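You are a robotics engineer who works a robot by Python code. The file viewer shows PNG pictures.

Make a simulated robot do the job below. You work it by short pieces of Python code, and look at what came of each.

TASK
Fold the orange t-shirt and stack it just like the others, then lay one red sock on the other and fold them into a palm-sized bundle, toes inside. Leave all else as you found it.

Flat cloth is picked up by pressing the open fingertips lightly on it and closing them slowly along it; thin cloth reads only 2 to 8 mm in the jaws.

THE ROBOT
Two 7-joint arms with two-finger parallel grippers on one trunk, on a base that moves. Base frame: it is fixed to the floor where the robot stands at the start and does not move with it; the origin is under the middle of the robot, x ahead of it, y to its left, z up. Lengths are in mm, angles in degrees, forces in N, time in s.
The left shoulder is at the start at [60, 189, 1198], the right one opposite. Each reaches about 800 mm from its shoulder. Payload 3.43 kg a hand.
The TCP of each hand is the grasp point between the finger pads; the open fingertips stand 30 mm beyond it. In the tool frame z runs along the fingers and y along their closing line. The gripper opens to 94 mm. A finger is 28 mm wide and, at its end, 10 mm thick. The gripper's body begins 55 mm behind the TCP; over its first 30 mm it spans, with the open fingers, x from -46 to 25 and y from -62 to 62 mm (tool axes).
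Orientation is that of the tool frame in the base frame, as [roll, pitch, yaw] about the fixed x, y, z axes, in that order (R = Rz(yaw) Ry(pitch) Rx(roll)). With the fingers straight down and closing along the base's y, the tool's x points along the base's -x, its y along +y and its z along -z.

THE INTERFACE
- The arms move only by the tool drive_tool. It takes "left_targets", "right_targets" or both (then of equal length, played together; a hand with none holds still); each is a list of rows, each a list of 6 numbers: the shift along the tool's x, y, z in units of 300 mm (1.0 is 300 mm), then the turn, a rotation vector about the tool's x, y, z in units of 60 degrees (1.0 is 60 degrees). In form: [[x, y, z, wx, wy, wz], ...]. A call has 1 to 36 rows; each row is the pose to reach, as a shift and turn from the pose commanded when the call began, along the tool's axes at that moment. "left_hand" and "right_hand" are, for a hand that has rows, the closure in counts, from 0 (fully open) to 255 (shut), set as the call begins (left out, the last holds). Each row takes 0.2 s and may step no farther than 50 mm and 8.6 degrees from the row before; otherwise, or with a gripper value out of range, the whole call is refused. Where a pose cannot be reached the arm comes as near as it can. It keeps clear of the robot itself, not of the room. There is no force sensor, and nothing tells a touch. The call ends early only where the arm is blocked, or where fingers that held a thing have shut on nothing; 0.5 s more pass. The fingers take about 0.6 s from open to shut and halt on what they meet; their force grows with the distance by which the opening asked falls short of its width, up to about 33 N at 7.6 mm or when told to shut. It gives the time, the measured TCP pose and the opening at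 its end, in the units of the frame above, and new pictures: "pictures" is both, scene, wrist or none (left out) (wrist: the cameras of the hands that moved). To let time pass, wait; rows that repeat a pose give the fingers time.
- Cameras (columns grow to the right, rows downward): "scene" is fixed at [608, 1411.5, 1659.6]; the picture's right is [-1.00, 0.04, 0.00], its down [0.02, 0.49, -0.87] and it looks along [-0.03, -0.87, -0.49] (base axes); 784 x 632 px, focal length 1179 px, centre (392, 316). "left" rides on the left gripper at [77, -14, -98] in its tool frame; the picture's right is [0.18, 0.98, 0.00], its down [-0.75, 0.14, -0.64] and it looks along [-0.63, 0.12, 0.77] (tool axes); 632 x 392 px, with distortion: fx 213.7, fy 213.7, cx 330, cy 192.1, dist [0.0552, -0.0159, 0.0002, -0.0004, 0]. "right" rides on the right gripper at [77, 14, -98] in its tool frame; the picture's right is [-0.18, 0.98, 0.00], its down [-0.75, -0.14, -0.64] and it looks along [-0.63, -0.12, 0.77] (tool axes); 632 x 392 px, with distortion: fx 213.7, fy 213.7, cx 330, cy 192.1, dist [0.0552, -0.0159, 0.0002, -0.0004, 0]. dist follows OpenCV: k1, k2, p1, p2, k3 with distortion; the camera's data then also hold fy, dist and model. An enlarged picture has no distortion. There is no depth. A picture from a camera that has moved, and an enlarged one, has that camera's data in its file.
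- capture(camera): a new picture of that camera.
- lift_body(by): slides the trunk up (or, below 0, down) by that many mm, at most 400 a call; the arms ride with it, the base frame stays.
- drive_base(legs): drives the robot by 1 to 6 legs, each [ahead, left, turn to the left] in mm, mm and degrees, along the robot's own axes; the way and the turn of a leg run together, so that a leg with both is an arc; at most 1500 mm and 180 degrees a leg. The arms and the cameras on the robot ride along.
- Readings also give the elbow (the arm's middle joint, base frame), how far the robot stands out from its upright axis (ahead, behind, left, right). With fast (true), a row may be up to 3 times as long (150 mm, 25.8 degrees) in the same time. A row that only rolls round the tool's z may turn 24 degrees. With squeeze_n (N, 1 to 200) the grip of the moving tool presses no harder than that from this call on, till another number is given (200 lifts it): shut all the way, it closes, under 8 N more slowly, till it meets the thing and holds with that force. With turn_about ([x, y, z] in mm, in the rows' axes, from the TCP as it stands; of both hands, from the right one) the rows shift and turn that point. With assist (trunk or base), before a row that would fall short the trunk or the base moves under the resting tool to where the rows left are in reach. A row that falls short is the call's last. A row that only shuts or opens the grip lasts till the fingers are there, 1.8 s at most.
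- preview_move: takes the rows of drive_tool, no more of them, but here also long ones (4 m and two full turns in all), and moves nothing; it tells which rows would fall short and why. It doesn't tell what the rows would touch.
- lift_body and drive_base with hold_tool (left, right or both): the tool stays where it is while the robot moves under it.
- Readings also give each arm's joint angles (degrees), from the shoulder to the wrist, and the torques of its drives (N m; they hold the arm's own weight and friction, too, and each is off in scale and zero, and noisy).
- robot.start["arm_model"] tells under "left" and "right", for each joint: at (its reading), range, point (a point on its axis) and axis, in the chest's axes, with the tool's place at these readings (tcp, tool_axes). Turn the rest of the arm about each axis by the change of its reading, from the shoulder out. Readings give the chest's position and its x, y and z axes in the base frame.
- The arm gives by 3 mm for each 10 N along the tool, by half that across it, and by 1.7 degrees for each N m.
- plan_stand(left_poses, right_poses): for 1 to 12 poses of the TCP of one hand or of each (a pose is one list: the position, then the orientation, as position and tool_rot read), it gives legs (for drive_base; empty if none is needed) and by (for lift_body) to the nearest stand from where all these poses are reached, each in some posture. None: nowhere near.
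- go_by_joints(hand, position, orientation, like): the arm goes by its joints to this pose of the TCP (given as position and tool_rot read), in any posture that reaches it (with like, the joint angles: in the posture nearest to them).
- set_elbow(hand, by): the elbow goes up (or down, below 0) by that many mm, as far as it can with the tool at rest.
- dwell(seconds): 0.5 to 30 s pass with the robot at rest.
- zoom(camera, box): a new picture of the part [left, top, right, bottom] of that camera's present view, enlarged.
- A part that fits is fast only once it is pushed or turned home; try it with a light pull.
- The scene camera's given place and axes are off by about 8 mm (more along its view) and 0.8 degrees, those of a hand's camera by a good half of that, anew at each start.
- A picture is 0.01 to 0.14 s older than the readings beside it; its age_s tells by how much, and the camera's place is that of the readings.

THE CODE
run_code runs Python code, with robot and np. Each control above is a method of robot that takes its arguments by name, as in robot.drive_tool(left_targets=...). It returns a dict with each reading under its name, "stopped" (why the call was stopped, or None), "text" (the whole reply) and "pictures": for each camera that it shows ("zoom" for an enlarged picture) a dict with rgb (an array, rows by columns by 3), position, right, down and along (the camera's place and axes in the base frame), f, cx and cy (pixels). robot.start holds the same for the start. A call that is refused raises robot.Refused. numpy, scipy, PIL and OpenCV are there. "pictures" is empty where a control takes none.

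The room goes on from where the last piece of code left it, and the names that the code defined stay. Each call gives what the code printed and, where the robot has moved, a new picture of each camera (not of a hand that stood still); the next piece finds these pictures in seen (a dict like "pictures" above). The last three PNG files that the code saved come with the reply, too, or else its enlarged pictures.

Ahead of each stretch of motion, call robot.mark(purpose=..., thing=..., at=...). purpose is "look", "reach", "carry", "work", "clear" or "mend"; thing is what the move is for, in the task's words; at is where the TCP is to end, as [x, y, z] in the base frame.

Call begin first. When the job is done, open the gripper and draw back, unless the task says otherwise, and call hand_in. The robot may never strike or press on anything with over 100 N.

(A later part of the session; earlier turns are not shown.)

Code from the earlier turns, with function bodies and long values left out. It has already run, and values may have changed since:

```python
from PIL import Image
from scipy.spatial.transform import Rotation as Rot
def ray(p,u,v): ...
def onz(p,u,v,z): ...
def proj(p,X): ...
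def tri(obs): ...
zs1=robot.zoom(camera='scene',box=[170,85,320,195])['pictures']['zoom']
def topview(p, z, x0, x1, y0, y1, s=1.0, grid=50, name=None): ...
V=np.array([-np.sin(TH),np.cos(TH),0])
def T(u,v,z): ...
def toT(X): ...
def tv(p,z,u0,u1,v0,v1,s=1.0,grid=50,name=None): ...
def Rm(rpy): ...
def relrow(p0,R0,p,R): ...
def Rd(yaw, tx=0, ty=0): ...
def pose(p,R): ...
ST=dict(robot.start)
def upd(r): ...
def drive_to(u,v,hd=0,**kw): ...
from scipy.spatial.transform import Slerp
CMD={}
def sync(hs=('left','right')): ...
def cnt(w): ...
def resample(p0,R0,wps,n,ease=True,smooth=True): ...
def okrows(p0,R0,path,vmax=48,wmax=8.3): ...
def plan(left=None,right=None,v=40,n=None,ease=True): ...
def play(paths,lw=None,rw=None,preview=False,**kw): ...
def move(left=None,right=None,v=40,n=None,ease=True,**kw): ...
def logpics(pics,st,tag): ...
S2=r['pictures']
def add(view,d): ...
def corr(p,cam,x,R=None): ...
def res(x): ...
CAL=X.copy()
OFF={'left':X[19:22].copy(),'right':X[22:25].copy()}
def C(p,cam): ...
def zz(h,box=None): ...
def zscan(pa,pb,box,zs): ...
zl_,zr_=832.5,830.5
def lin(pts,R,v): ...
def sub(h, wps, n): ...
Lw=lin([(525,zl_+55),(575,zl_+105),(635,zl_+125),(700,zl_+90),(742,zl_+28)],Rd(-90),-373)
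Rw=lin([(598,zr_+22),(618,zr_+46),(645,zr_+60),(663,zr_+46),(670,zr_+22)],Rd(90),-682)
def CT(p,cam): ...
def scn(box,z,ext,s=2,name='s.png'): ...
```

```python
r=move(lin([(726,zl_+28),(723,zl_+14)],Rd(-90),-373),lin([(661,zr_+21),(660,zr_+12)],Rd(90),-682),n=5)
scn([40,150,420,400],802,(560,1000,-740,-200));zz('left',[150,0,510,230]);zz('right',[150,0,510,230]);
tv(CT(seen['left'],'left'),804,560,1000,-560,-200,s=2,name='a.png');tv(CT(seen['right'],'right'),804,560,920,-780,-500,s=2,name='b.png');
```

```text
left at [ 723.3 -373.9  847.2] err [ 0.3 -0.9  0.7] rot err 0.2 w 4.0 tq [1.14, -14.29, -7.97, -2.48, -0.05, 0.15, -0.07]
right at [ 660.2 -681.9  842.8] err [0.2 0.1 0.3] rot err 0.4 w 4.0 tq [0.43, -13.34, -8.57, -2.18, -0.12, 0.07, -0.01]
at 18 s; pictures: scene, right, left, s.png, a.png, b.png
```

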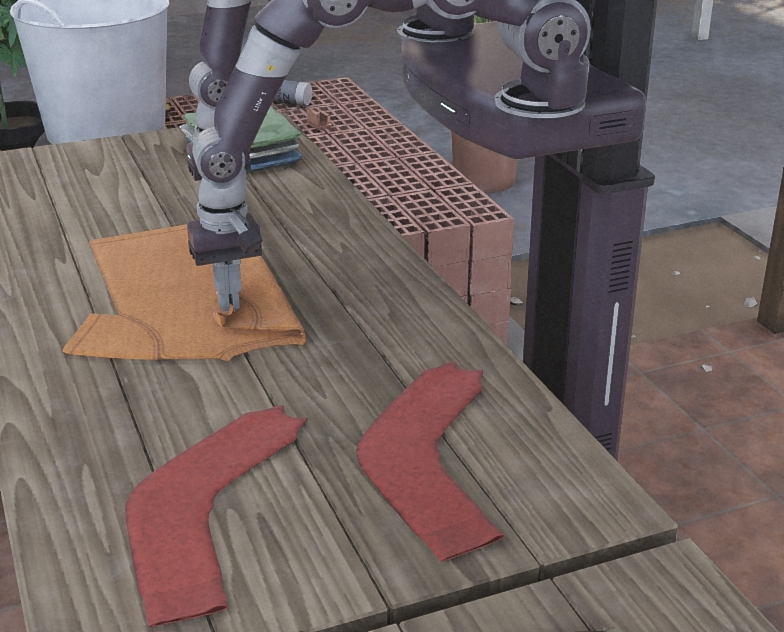

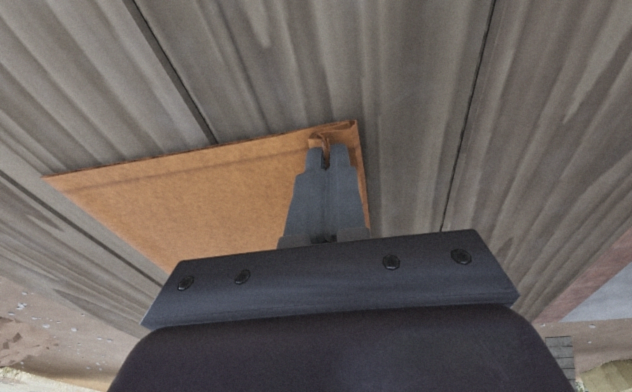

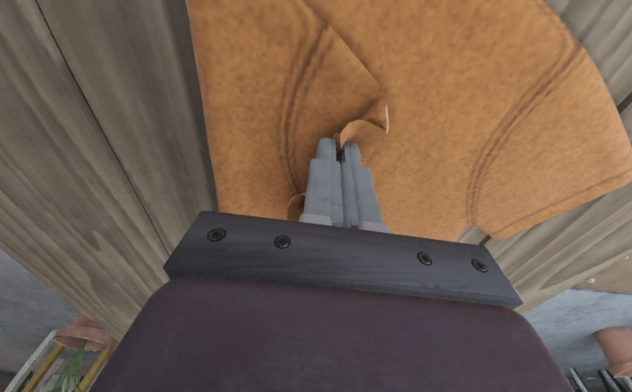

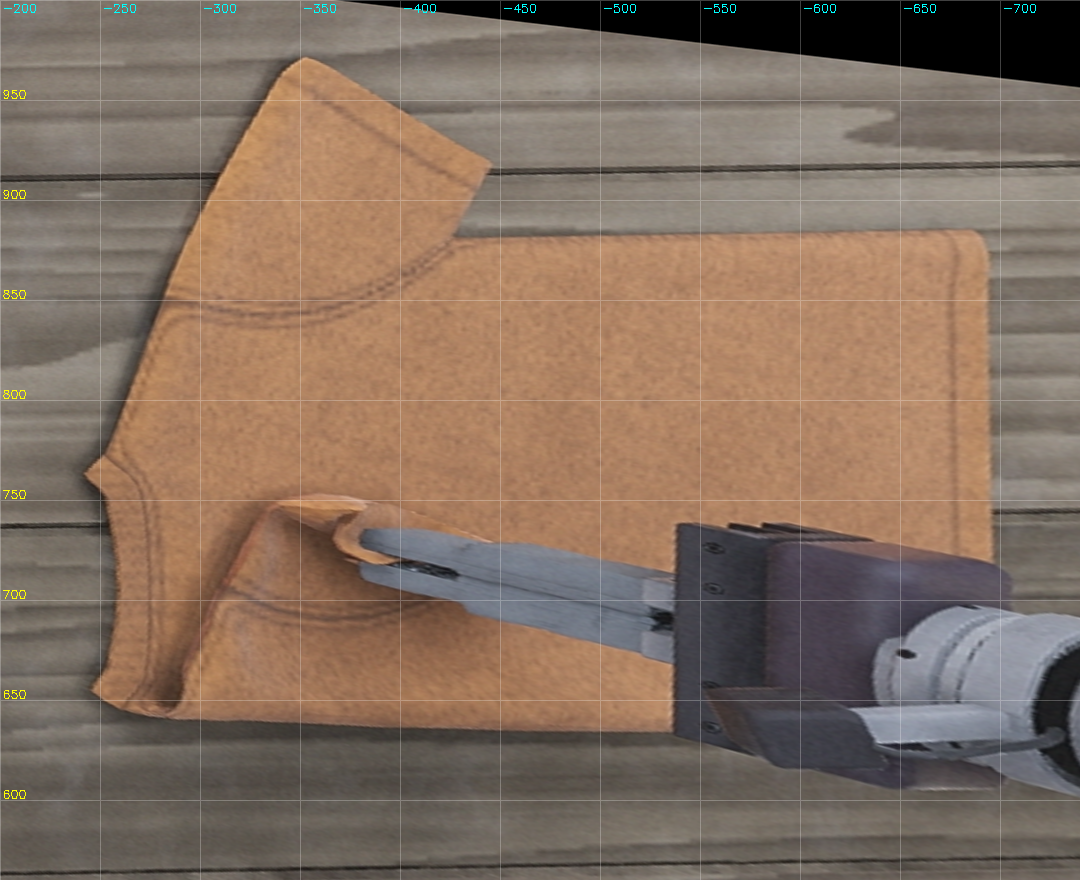

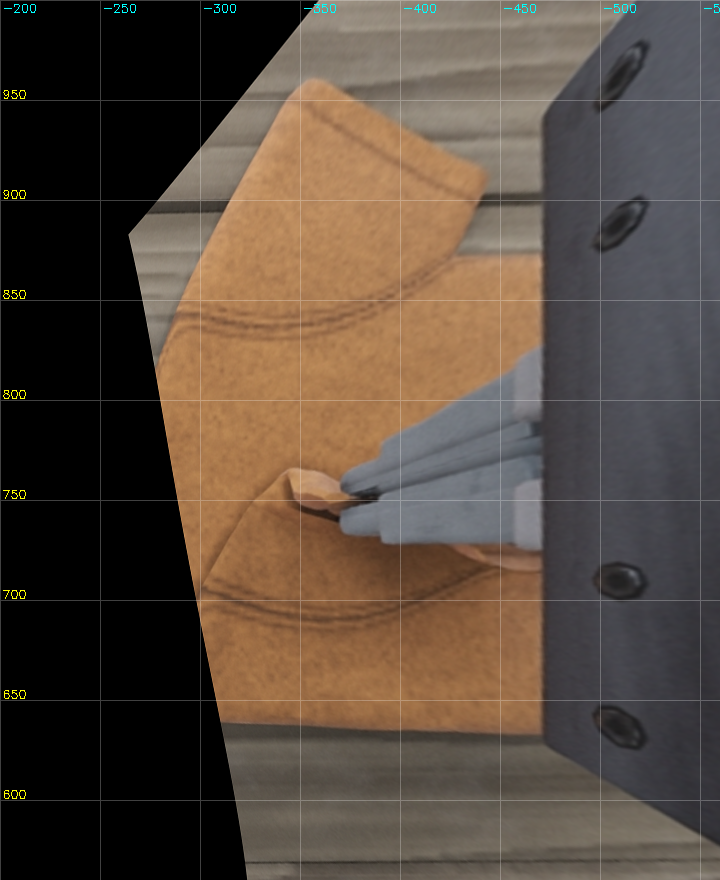

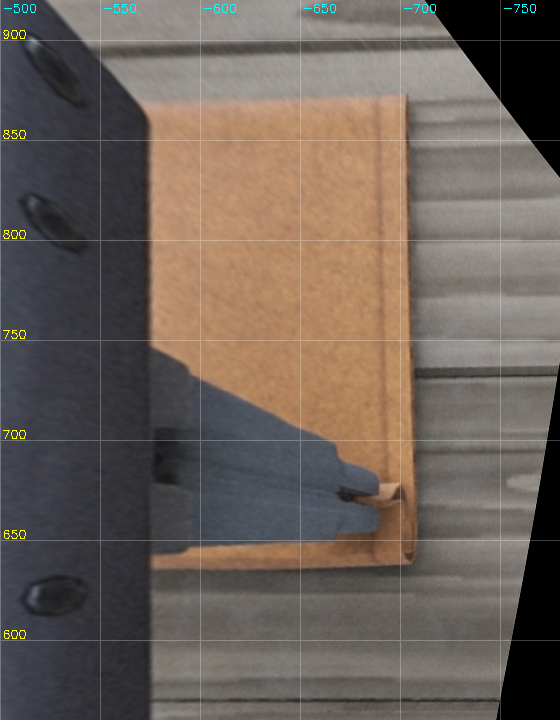

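```python
r=move(lin([(748,zl_+16)],Rd(-90),-373),lin([(671,zr_+14)],Rd(90),-682),n=3)
robot.mark(purpose='clear',thing='orange t-shirt',at=list(T(790,-373,880)))
r=move(lin([(752,zl_+17),(780,zl_+20),(795,zl_+50)],Rd(-90),-373),lin([(675,zr_+16),(705,zr_+19),(740,zr_+50)],Rd(90),-682),n=8,lw=30,rw=30,pictures='both')
P=r['pictures']
scn([40,150,420,400],802,(560,1000,-740,-200));
tv(CT(P['left'],'left'),804,560,1000,-560,-200,s=2,name='a.png');tv(CT(P['right'],'right'),804,560,920,-780,-500,s=2,name='b.png');
```

```text
left at [ 748.2 -374.1  849.1] err [ 0.2 -1.1  0.6] rot err 0.2 w 4.0 tq [0.89, -14.62, -7.74, -2.11, -0.01, -0.02, -0.08]
right at [ 671.5 -682.4  844.4] err [ 0.5 -0.4 -0.1] rot err 0.4 w 4.0 tq [0.43, -13.0, -9.09, -2.8, -0.1, 0.17, 0.0]
left at [ 795.2 -374.   882.9] err [ 0.2 -1.   0.4] rot err 0.1 w 30.0 tq [0.61, -15.18, -8.3, -3.42, -0.08, 0.2, -0.06]
right at [ 740.2 -681.6  880.4] err [ 0.2  0.4 -0.1] rot err 0.3 w 30.0 tq [0.16, -14.75, -10.08, -3.82, -0.09, 0.09, 0.0]
at 22 s; pictures: scene, right, left, s.png, a.png, b.png
```

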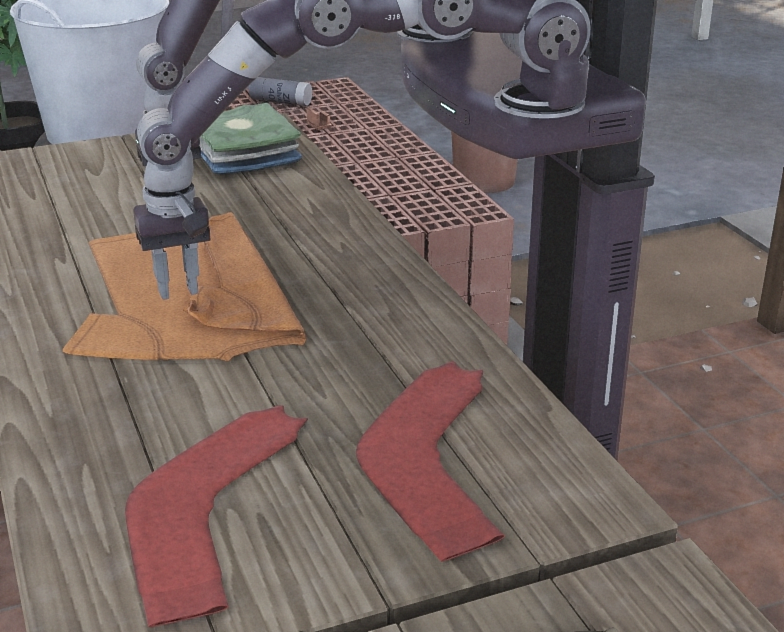

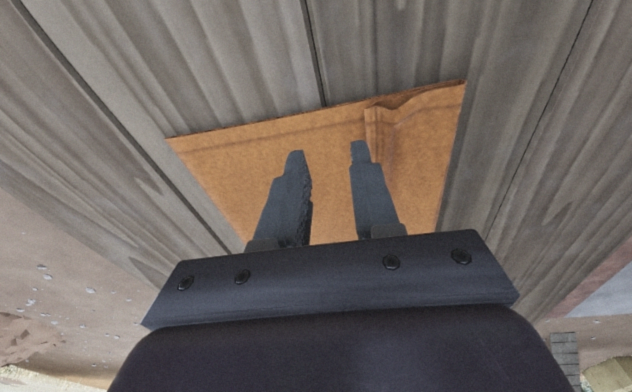

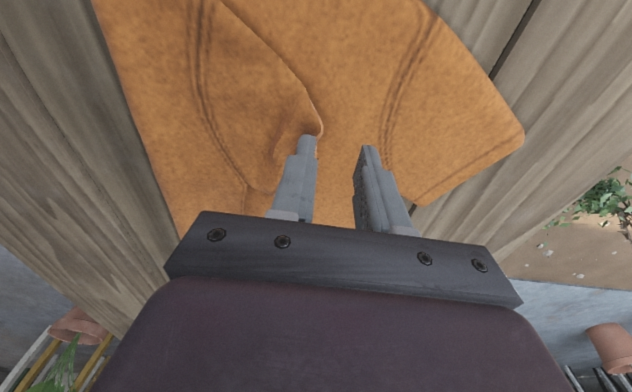

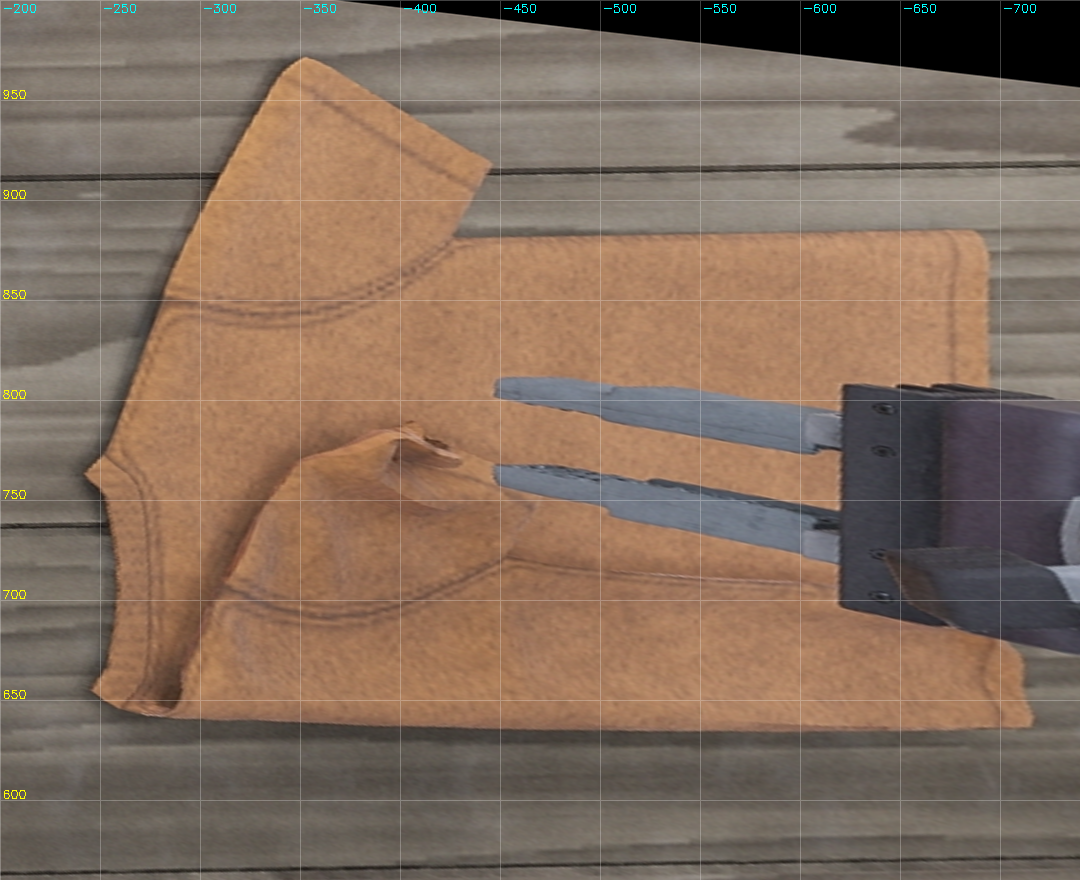

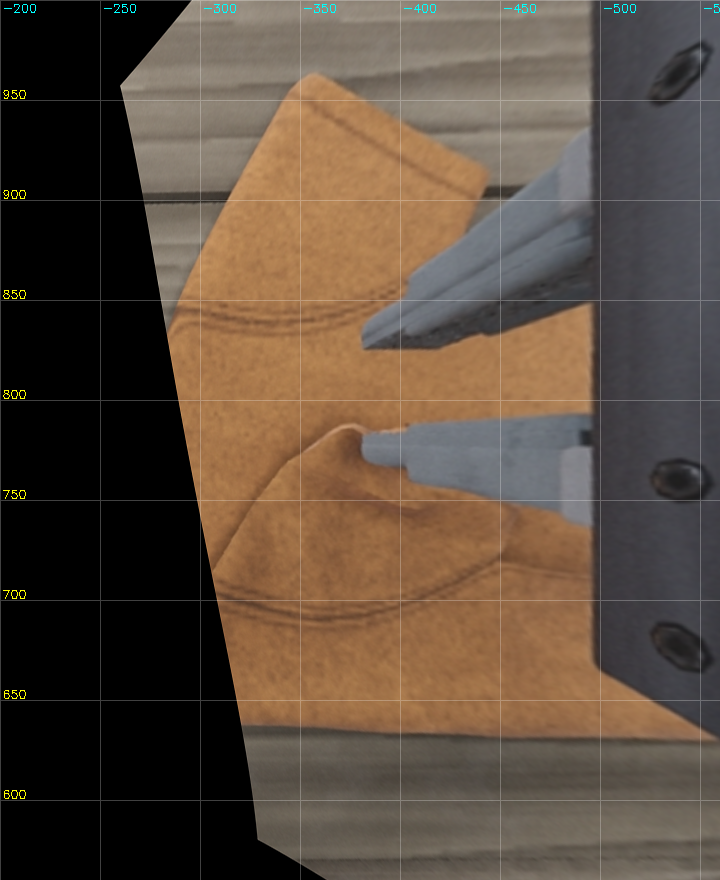

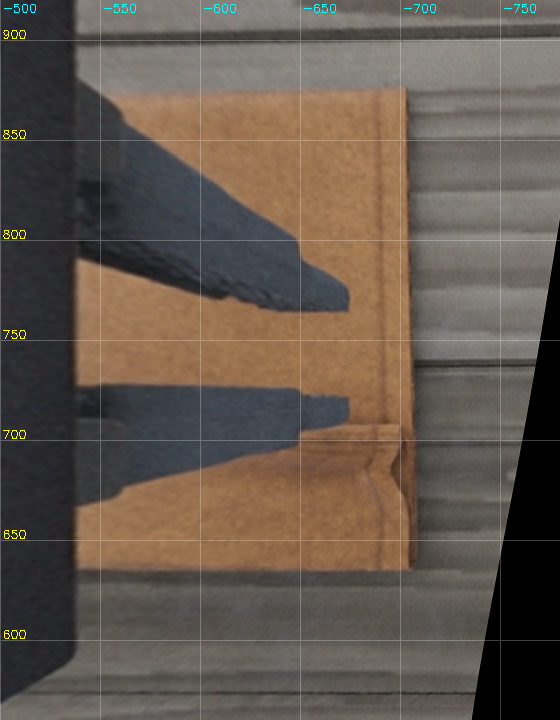

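```python
robot.zoom(camera='scene',box=[150,260,290,370]);zz('left',[200,40,420,220]);
pl=CT(S2['left'],'left');pr=CT(S2['right'],'right')
# column's front edges in the earlier left picture: foot and higher up
for uv in [(205,55),(208,110),(0,85),(0,268)]: print(uv,[toT(onz(pl,*uv,z)) for z in (250,300,780)])
ps=CT(seen['scene'],'scene')
for uv in [(524,340),(569,400),(583,400),(626,400)]:
    o,d=ray(ps,*uv)
    print(uv,[toT(o+d*((v-o@V)/(d@V))) for v in(-440,-510,-580)])
print(ST['chest position'],ST['left_joint angles'],ST['right_joint angles'])
```

```text
(205, 55) [array([ 107.5, -466.4,  250. ]), array([ 130.5, -454.9,  300. ]), array([ 350.4, -344. ,  780. ])]
(208, 110) [array([  87.3, -629.7,  250. ]), array([ 111.6, -607.2,  300. ]), array([ 344.6, -391.1,  780. ])]
(0, 85) [array([-535.7, -676.3,  250. ]), array([-469.6, -650.6,  300. ]), array([ 164.8, -404.6,  780. ])]
(0, 268) [array([-1319.5, -1898.5,   250. ]), array([-1200.8, -1790.9,   300. ]), array([ -61.4, -757.3,  780. ])]
(524, 340) [array([ 199. , -440. ,  601.9]), array([ 160.9, -510. ,  554.6]), array([ 122.7, -580. ,  507.3])]
(569, 400) [array([  98.2, -440. ,  451.9]), array([  55.6, -510. ,  397.9]), array([  12.9, -580. ,  343.8])]
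(583, 400) [array([  68.5, -440. ,  444.6]), array([  24.5, -510. ,  390.3]), array([ -19.5, -580. ,  335.9])]
(626, 400) [array([ -25.1, -440. ,  421.8]), array([ -73.3, -510. ,  366.4]), array([-121.5, -580. ,  311. ])]
[362.8, -413.2, 1195.2] [-5.9, 70.5, 7.7, 54.3, 0.2, 47.4, -84.7] [-1.7, 58.1, 14.6, 73.8, 0.4, 33.2, -88.4]
at 22 s; pictures: 067_zoom.png, 068_zoom.png
```

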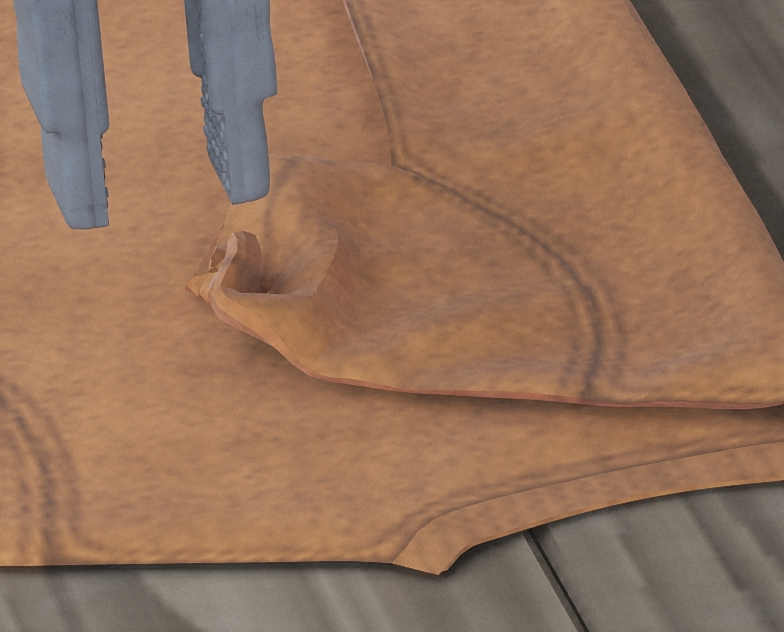

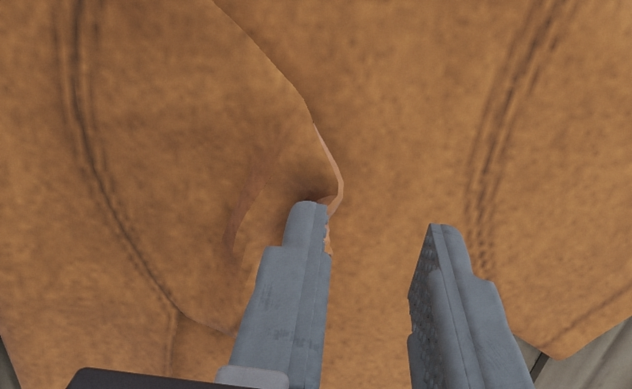

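```python
robot.mark(purpose='mend',thing='orange t-shirt',at=list(T(806,-381,zl_+30)))
Rl=Rd(-90)
r=play({'left':plan(left=lin([(750,zl_+42),(722,zl_+22),(722,zl_+9)],Rl,-381),v=30)['left']+resample(T(722,-381,zl_+9),Rl,lin([(750,zl_+7),(795,zl_+6),(806,zl_+10),(800,zl_+50)],Rl,-381),10)},lw=24,pictures='wrist')
robot.zoom(camera='scene',box=[150,260,290,370]);zz('left',[200,40,420,220]);
```

```text
left at [ 800.1 -382.3  883.6] err [ 0.1 -1.3  1.1] rot err 0.2 w 24.0 tq [-0.03, -14.69, -8.53, -3.42, 0.01, 0.12, -0.02]
at 25 s; pictures: scene, left, 070_zoom.png, 071_zoom.png
```

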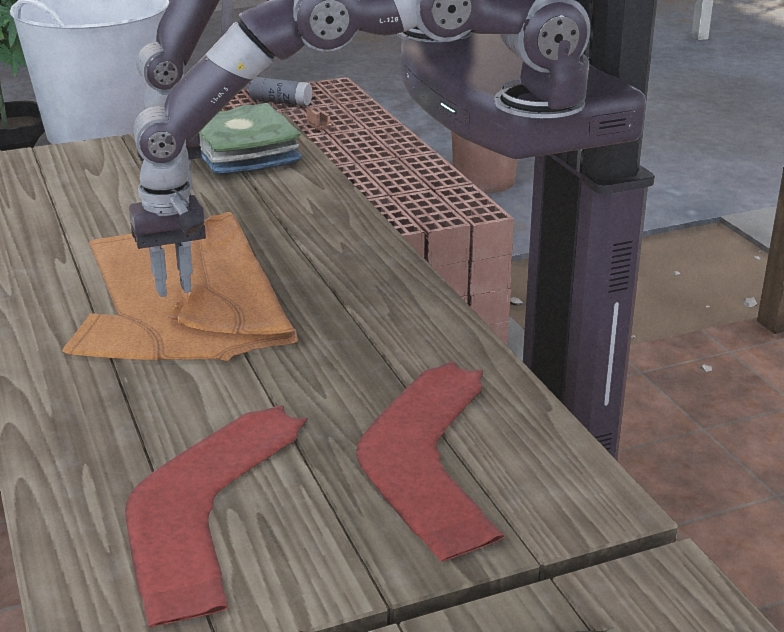

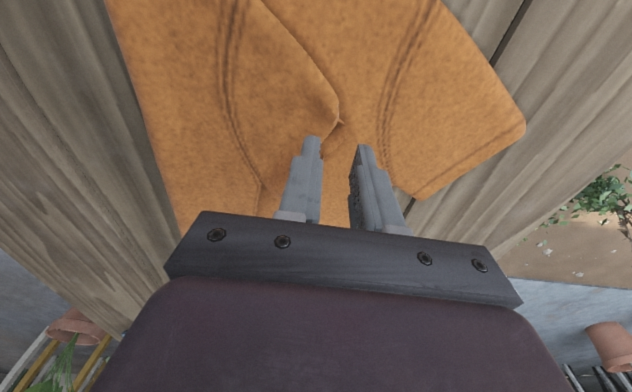

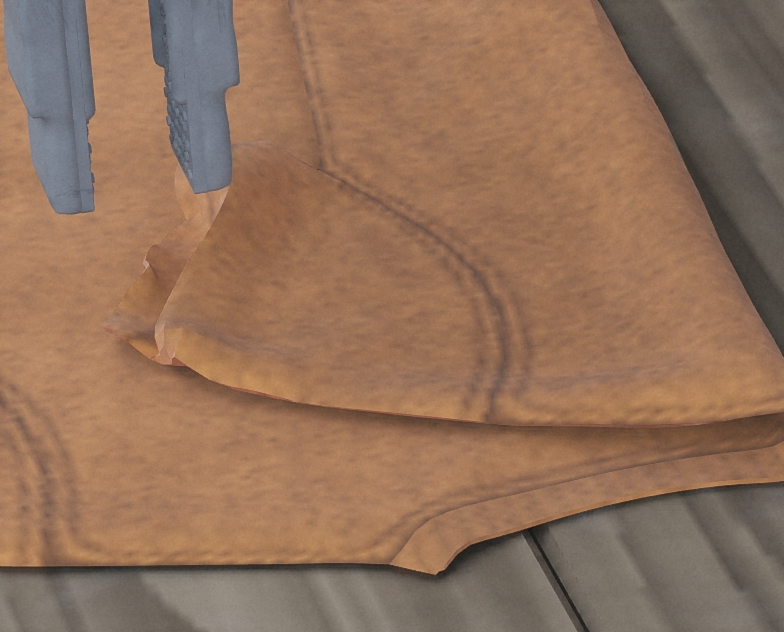

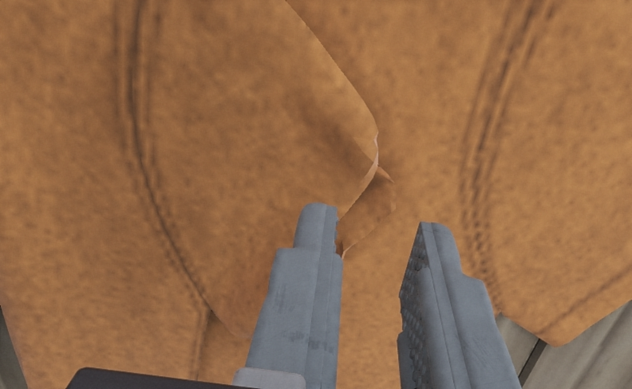

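```python
scn([40,150,420,400],802,(560,1000,-740,-200));
tv(CT(seen['left'],'left'),804,560,1000,-560,-200,s=2,name='a.png');
Image.fromarray(robot.zoom(camera='scene',box=[140,190,330,380])['pictures']['zoom']['rgb']).save('z.png')
```

```text
at 25 s; pictures: s.png, a.png, z.png
```

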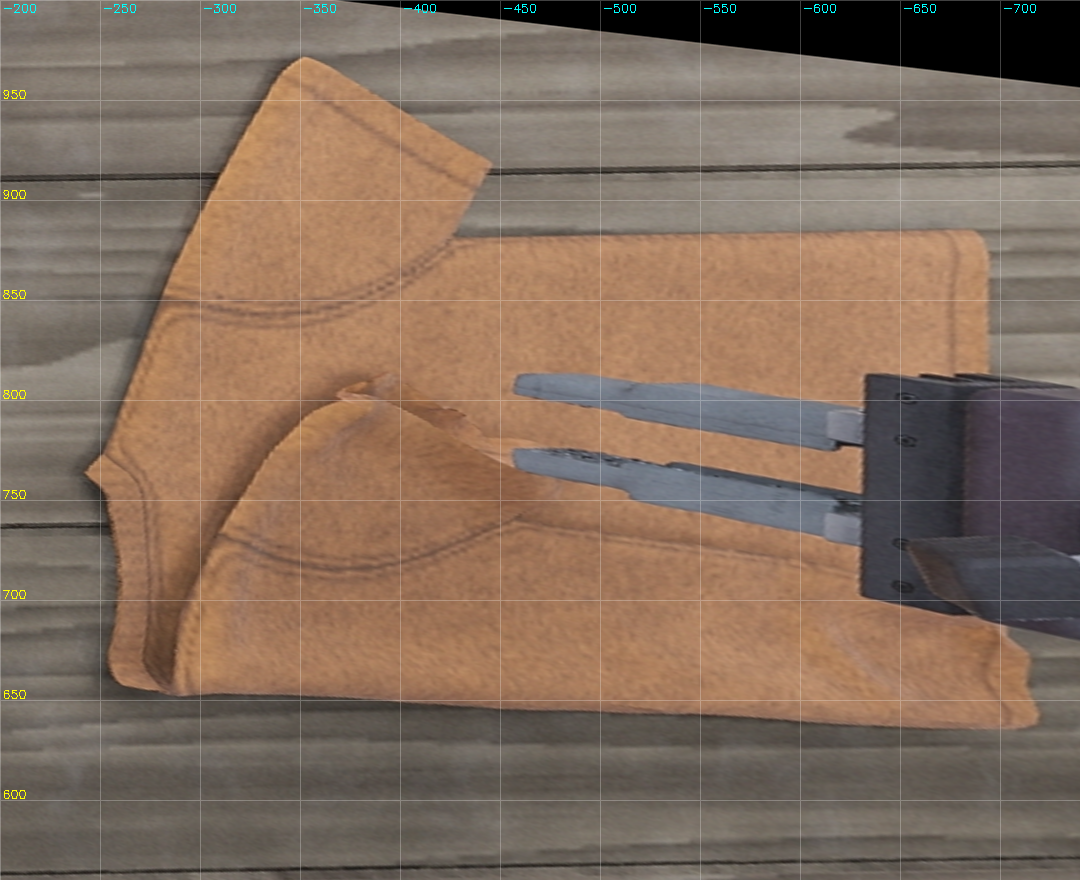

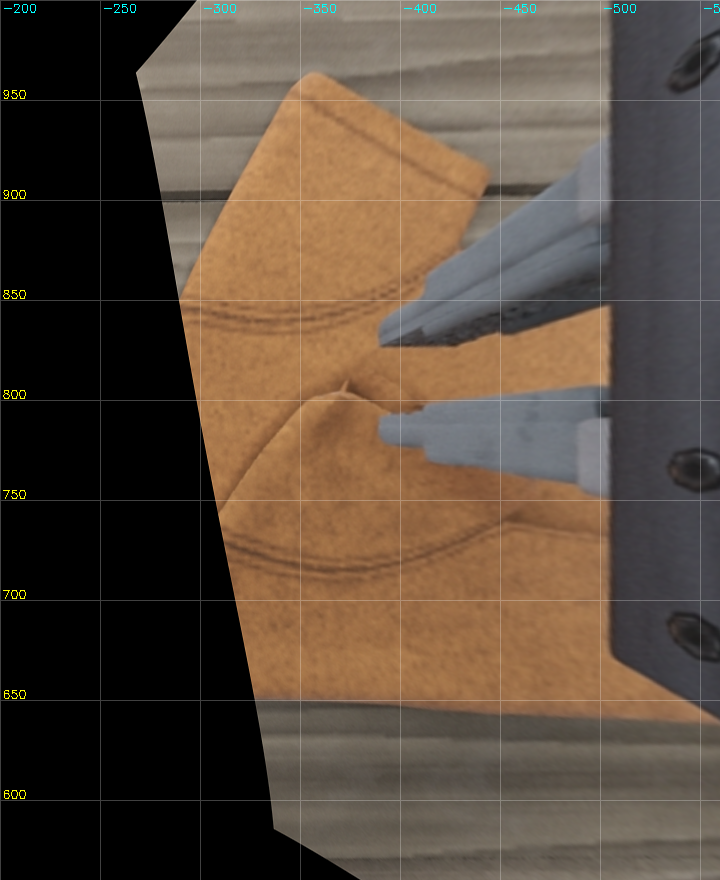

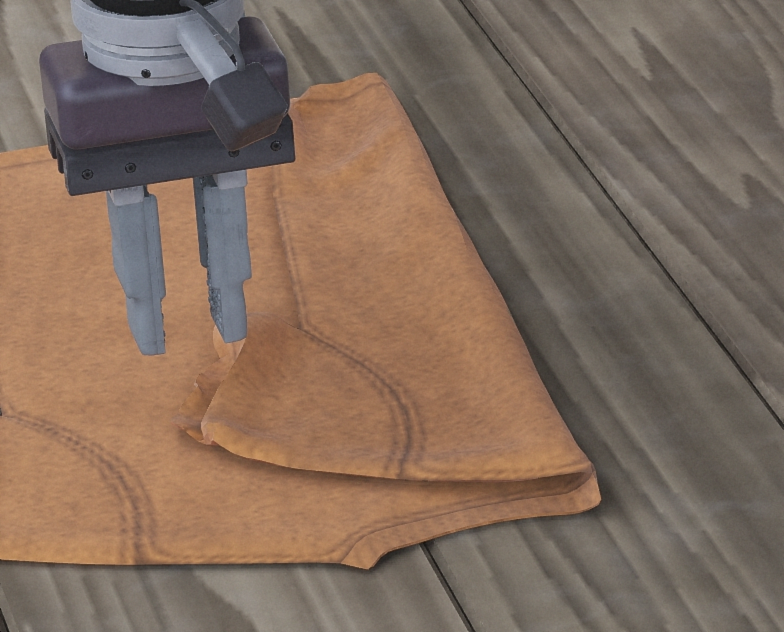

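```python
robot.mark(purpose='mend',thing='orange t-shirt',at=list(T(660,-365,zl_+3)))
Rr_=Rd(90)
r=move([(T(735,-368,zl_+42),Rl),(T(713,-362,zl_+18),Rl),(T(712,-362,zl_+2.5),Rl)],[(T(705,-650,zr_+40),Rr_),(T(691,-635,zr_+18),Rr_),(T(690,-635,zr_+2.5),Rr_)],v=25,lw=0,rw=0,pictures='wrist')
```

```text
left at [ 712.1 -363.   835.9] err [ 0.1 -1.   0.9] rot err 0.3 w 0.0 tq [0.16, -13.05, -7.17, -2.1, 0.01, 0.18, -0.03]
right at [ 690.5 -634.5  833.4] err [0.5 0.5 0.4] rot err 0.2 w 0.0 tq [0.27, -13.82, -8.78, -2.52, -0.04, 0.08, -0.05]
at 27 s; pictures: scene, right, left
```

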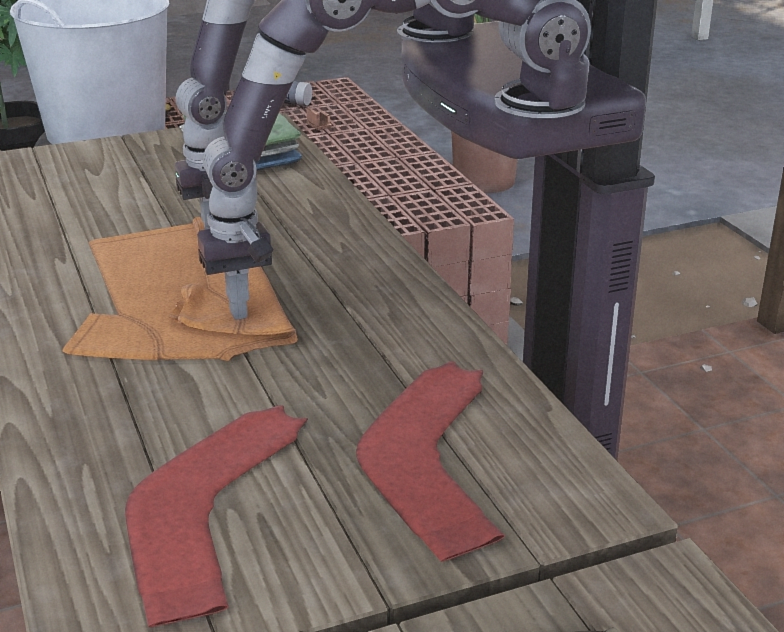

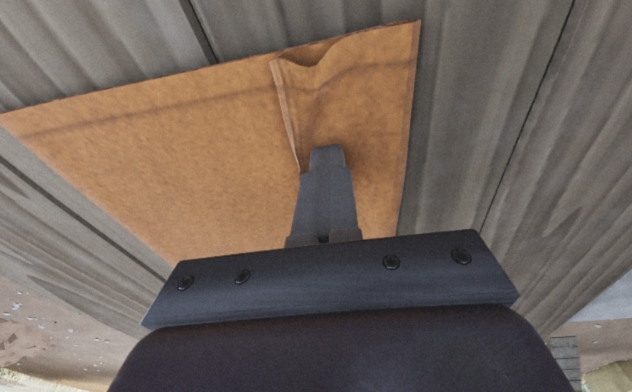

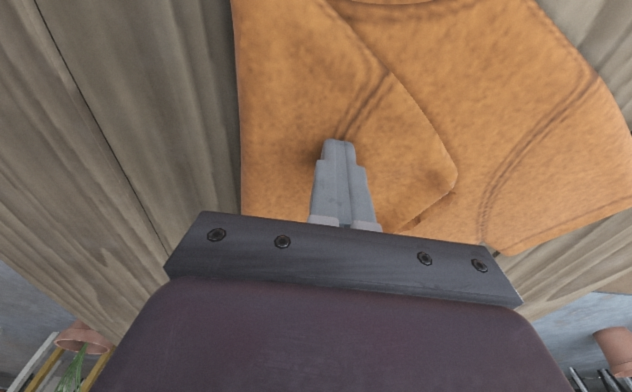

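```python
r=move([(T(684,-362,zl_+2.2),Rl)],[(T(678,-635,zr_+2.2),Rr_)],n=5,pictures='wrist')
scn([40,150,420,400],802,(560,1000,-740,-200));
```

```text
left at [ 684.2 -362.4  835.5] err [ 0.2 -0.4  0.8] rot err 0.4 w 0.0 tq [-0.3, -12.28, -6.42, -1.27, -0.05, 0.16, -0.06]
right at [ 678.2 -634.8  833.2] err [0.2 0.2 0.5] rot err 0.2 w 0.0 tq [0.42, -12.21, -8.53, -2.68, -0.09, 0.37, -0.01]
at 28 s; pictures: scene, right, left, s.png
```

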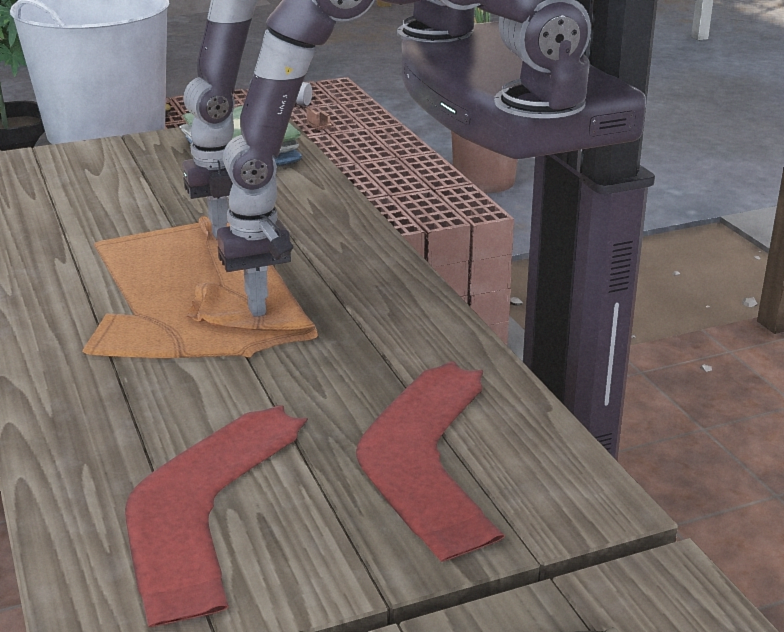

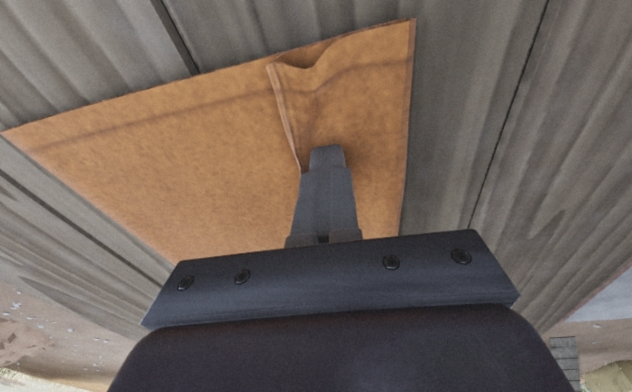

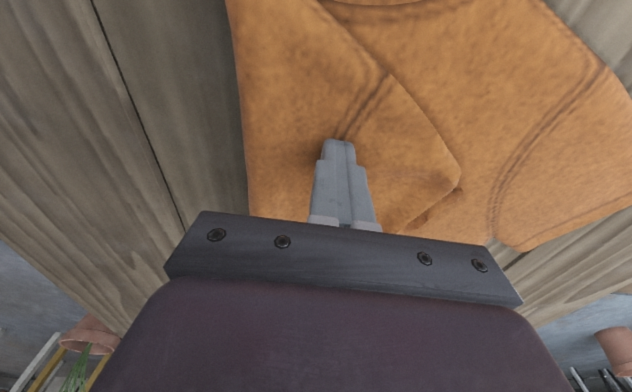

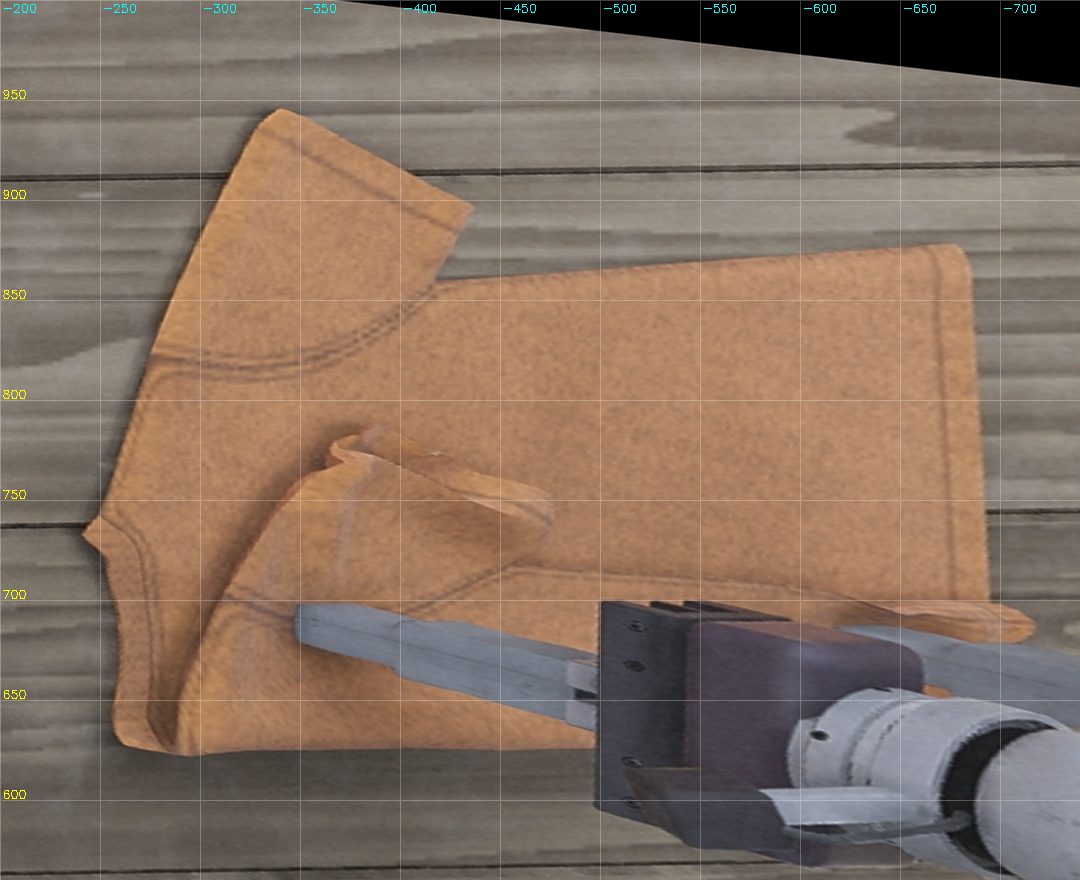

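```python
zsA=robot.zoom(camera='scene',box=[160,250,290,355])['pictures']['zoom']
zlA=zz('left',[360,120,520,260])
tv(CT(seen['right'],'right'),804,560,920,-780,-500,s=2,name='b.png');Image.fromarray(zsA['rgb']).save('z1.png');Image.fromarray(zlA['rgb']).save('z2.png')
```

```text
at 28 s; pictures: b.png, z1.png, z2.png
```

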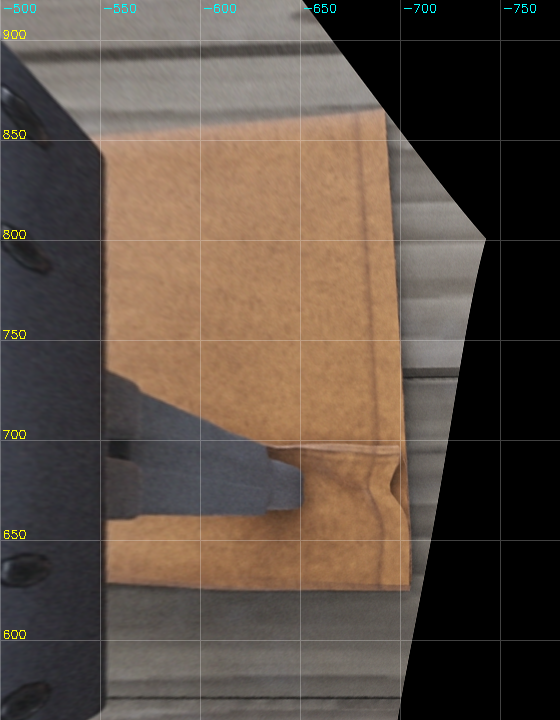

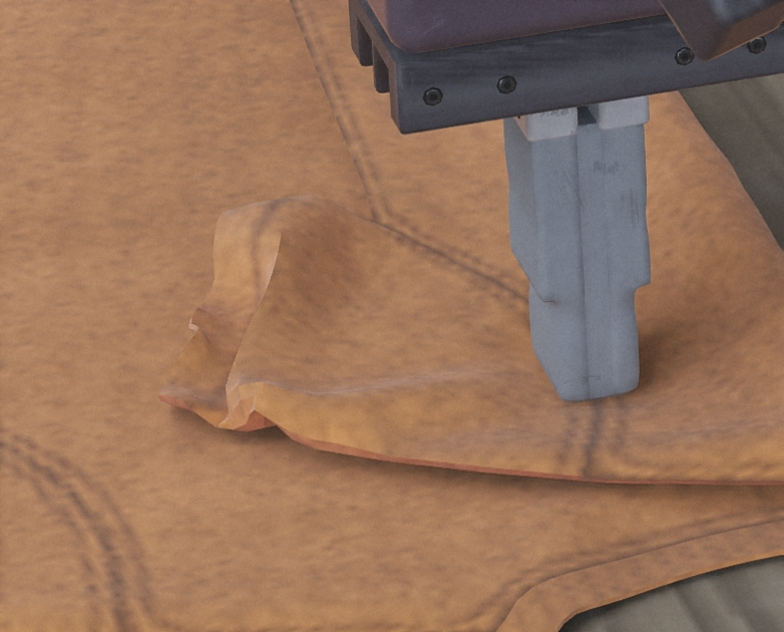

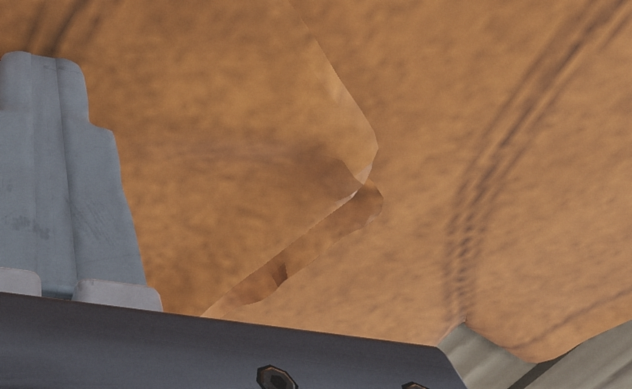

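```python
a,b=CT(zsA,'scene'),CT(zlA,'left')
for n,p,q in [('tip',(161,397),(384,205)),('crest0',(229,388),(358,192)),('knee',(228,428),(378,150)),('nub',(192,320),(285,278))]:
    X_,e=tri([(a,*p),(b,*q)]);print(n,toT(X_),e)
for z in (805,812,820): print(z,toT(onz(b,358,192,z)),toT(onz(b,205,313,z)),toT(onz(b,384,205,z)),'|',toT(onz(a,229,388,z)),toT(onz(a,280,235,z)))
```

```text
tip [ 790.1 -372.7  808.1] [1.3, 1.3]
crest0 [ 775.4 -365.7  812.3] [0.1, 0.1]
knee [ 778.1 -356.   806.7] [0.5, 0.5]
nub [ 775.3 -403.7  810.1] [1.3, 1.3]
805 [ 781.7 -370.6  805. ] [ 760.1 -427.9  805. ] [ 791.6 -373.6  805. ] | [ 773.1 -378.7  805. ] [ 743.2 -450.8  805. ]
812 [ 775.6 -365.8  812. ] [ 755.1 -420.1  812. ] [ 784.9 -368.7  812. ] | [ 775.3 -366.4  812. ] [ 745.7 -437.9  812. ]
820 [ 768.6 -360.4  820. ] [ 749.5 -411.1  820. ] [ 777.3 -363.1  820. ] | [ 777.9 -352.3  820. ] [ 748.6 -423.2  820. ]
at 28 s; pictures: none, as the robot has not moved
```

```python
robot.mark(purpose='mend',thing='orange t-shirt',at=list(T(760,-391,zl_+4)))
Rg=Rd(-115)
r=move([(T(686,-362,zl_+14),Rl)],n=1)
r=move([(T(715,-375,zl_+38),Rd(-100)),(T(757,-390,zl_+30),Rg),(T(760,-391,zl_+4),Rg)],v=25,lw=42)
zz('left');
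r=move([(T(760,-391,zl_+3.5),Rg)],n=1,lw=0,squeeze_n=7)
zz('left');robot.zoom(camera='scene',box=[160,250,290,355]);
```

```text
left at [ 686.4 -362.8  847.3] err [ 0.4 -0.8  0.8] rot err 0.4 w 0.0 tq [0.79, -12.7, -7.16, -1.98, -0.07, 0.08, -0.13]
left at [ 760.1 -391.4  836.7] err [ 0.1 -0.4  0.2] rot err 0.2 w 41.5 tq [0.35, -14.9, -7.56, -2.33, -0.03, 0.04, -0.1]
left at [ 760.5 -391.6  836.9] err [ 0.5 -0.6  0.9] rot err 0.2 w 5.8 tq [0.47, -14.42, -8.21, -2.81, 0.02, 0.13, -0.03]
at 33 s; pictures: scene, left, 084_zoom.png, 086_zoom.png, 087_zoom.png
```

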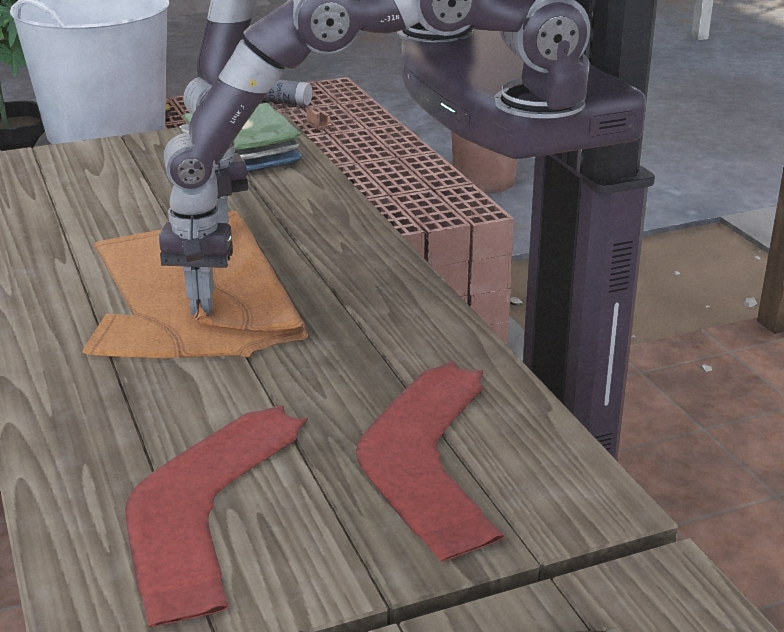

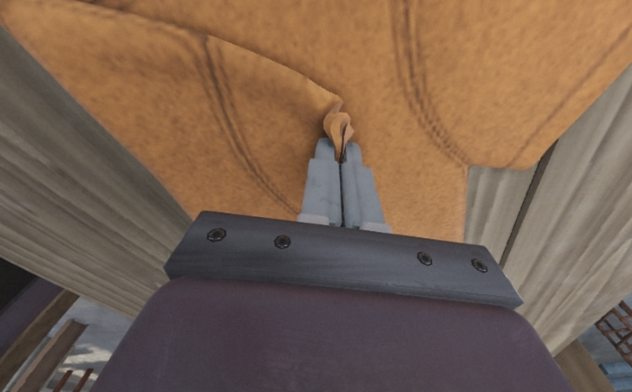

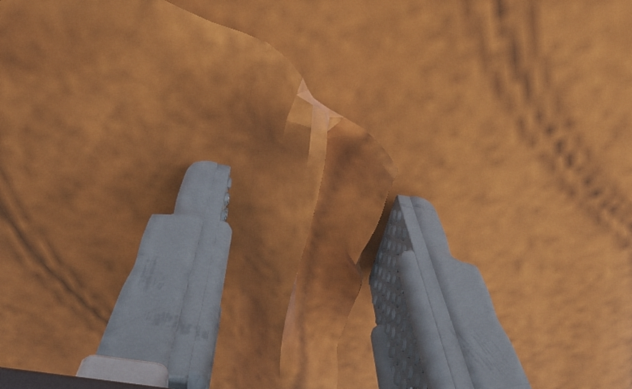

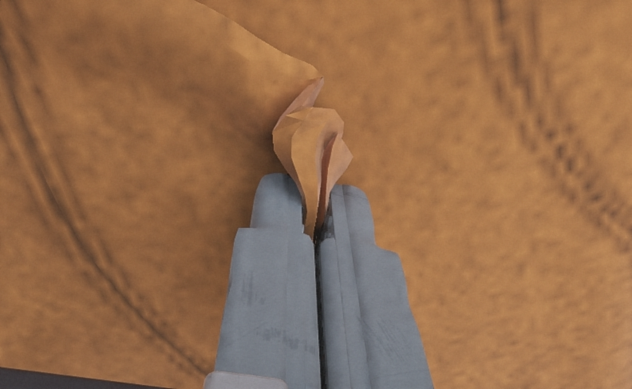

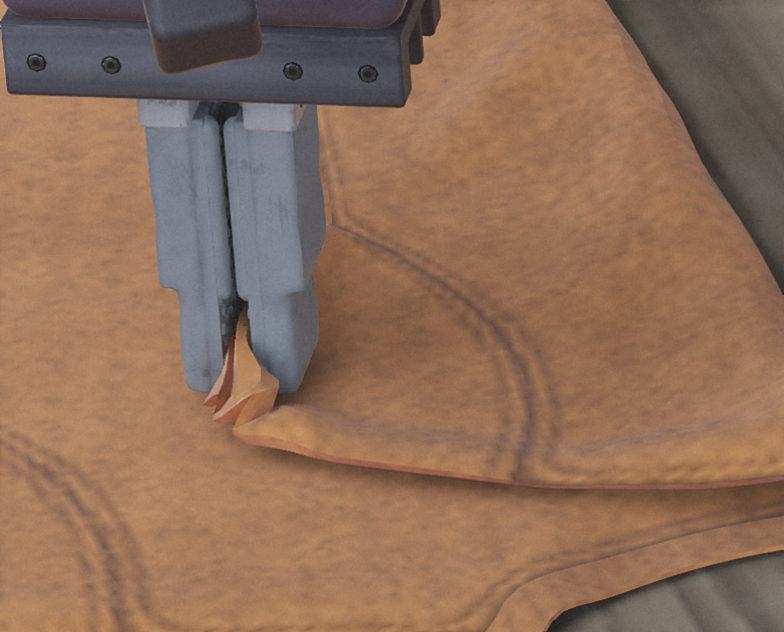

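```python
robot.mark(purpose='mend',thing='orange t-shirt',at=list(T(550,-391,zl_+80)))
Lw=[(T(745,-391,zl_+40),Rd(-112)),(T(705,-391,zl_+85),Rd(-105)),(T(650,-391,zl_+110),Rd(-97)),(T(595,-391,zl_+104),Rd(-90)),(T(552,-391,zl_+80),Rd(-85))]
Rw=[(T(682,-640,zr_+25),Rr_),(T(715,-655,zr_+50),Rr_),(T(745,-670,zr_+60),Rr_),(T(750,-675,zr_+60),Rr_),(T(750,-675,zr_+60),Rr_)]
r=play({'left':sub('left',Lw,14),'right':sub('right',Rw,14)},lw=0,squeeze_n=20,pictures='wrist')
scn([40,150,420,400],802,(540,1000,-740,-200));Image.fromarray(robot.zoom(camera='scene',box=[170,180,400,380])['pictures']['zoom']['rgb']).save('z.png')
```

```text
left at [ 552.3 -391.2  912.5] err [ 0.3 -0.2  0. ] rot err 0.4 w 5.2 tq [0.37, -9.37, -6.02, -0.58, 0.1, 0.19, -0.08]
right at [ 750.  -674.5  891.3] err [-0.   0.5  0.8] rot err 0.2 w 0.0 tq [0.61, -14.91, -10.1, -3.82, -0.1, 0.14, -0.03]
at 37 s; pictures: scene, right, left, s.png, z.png
```

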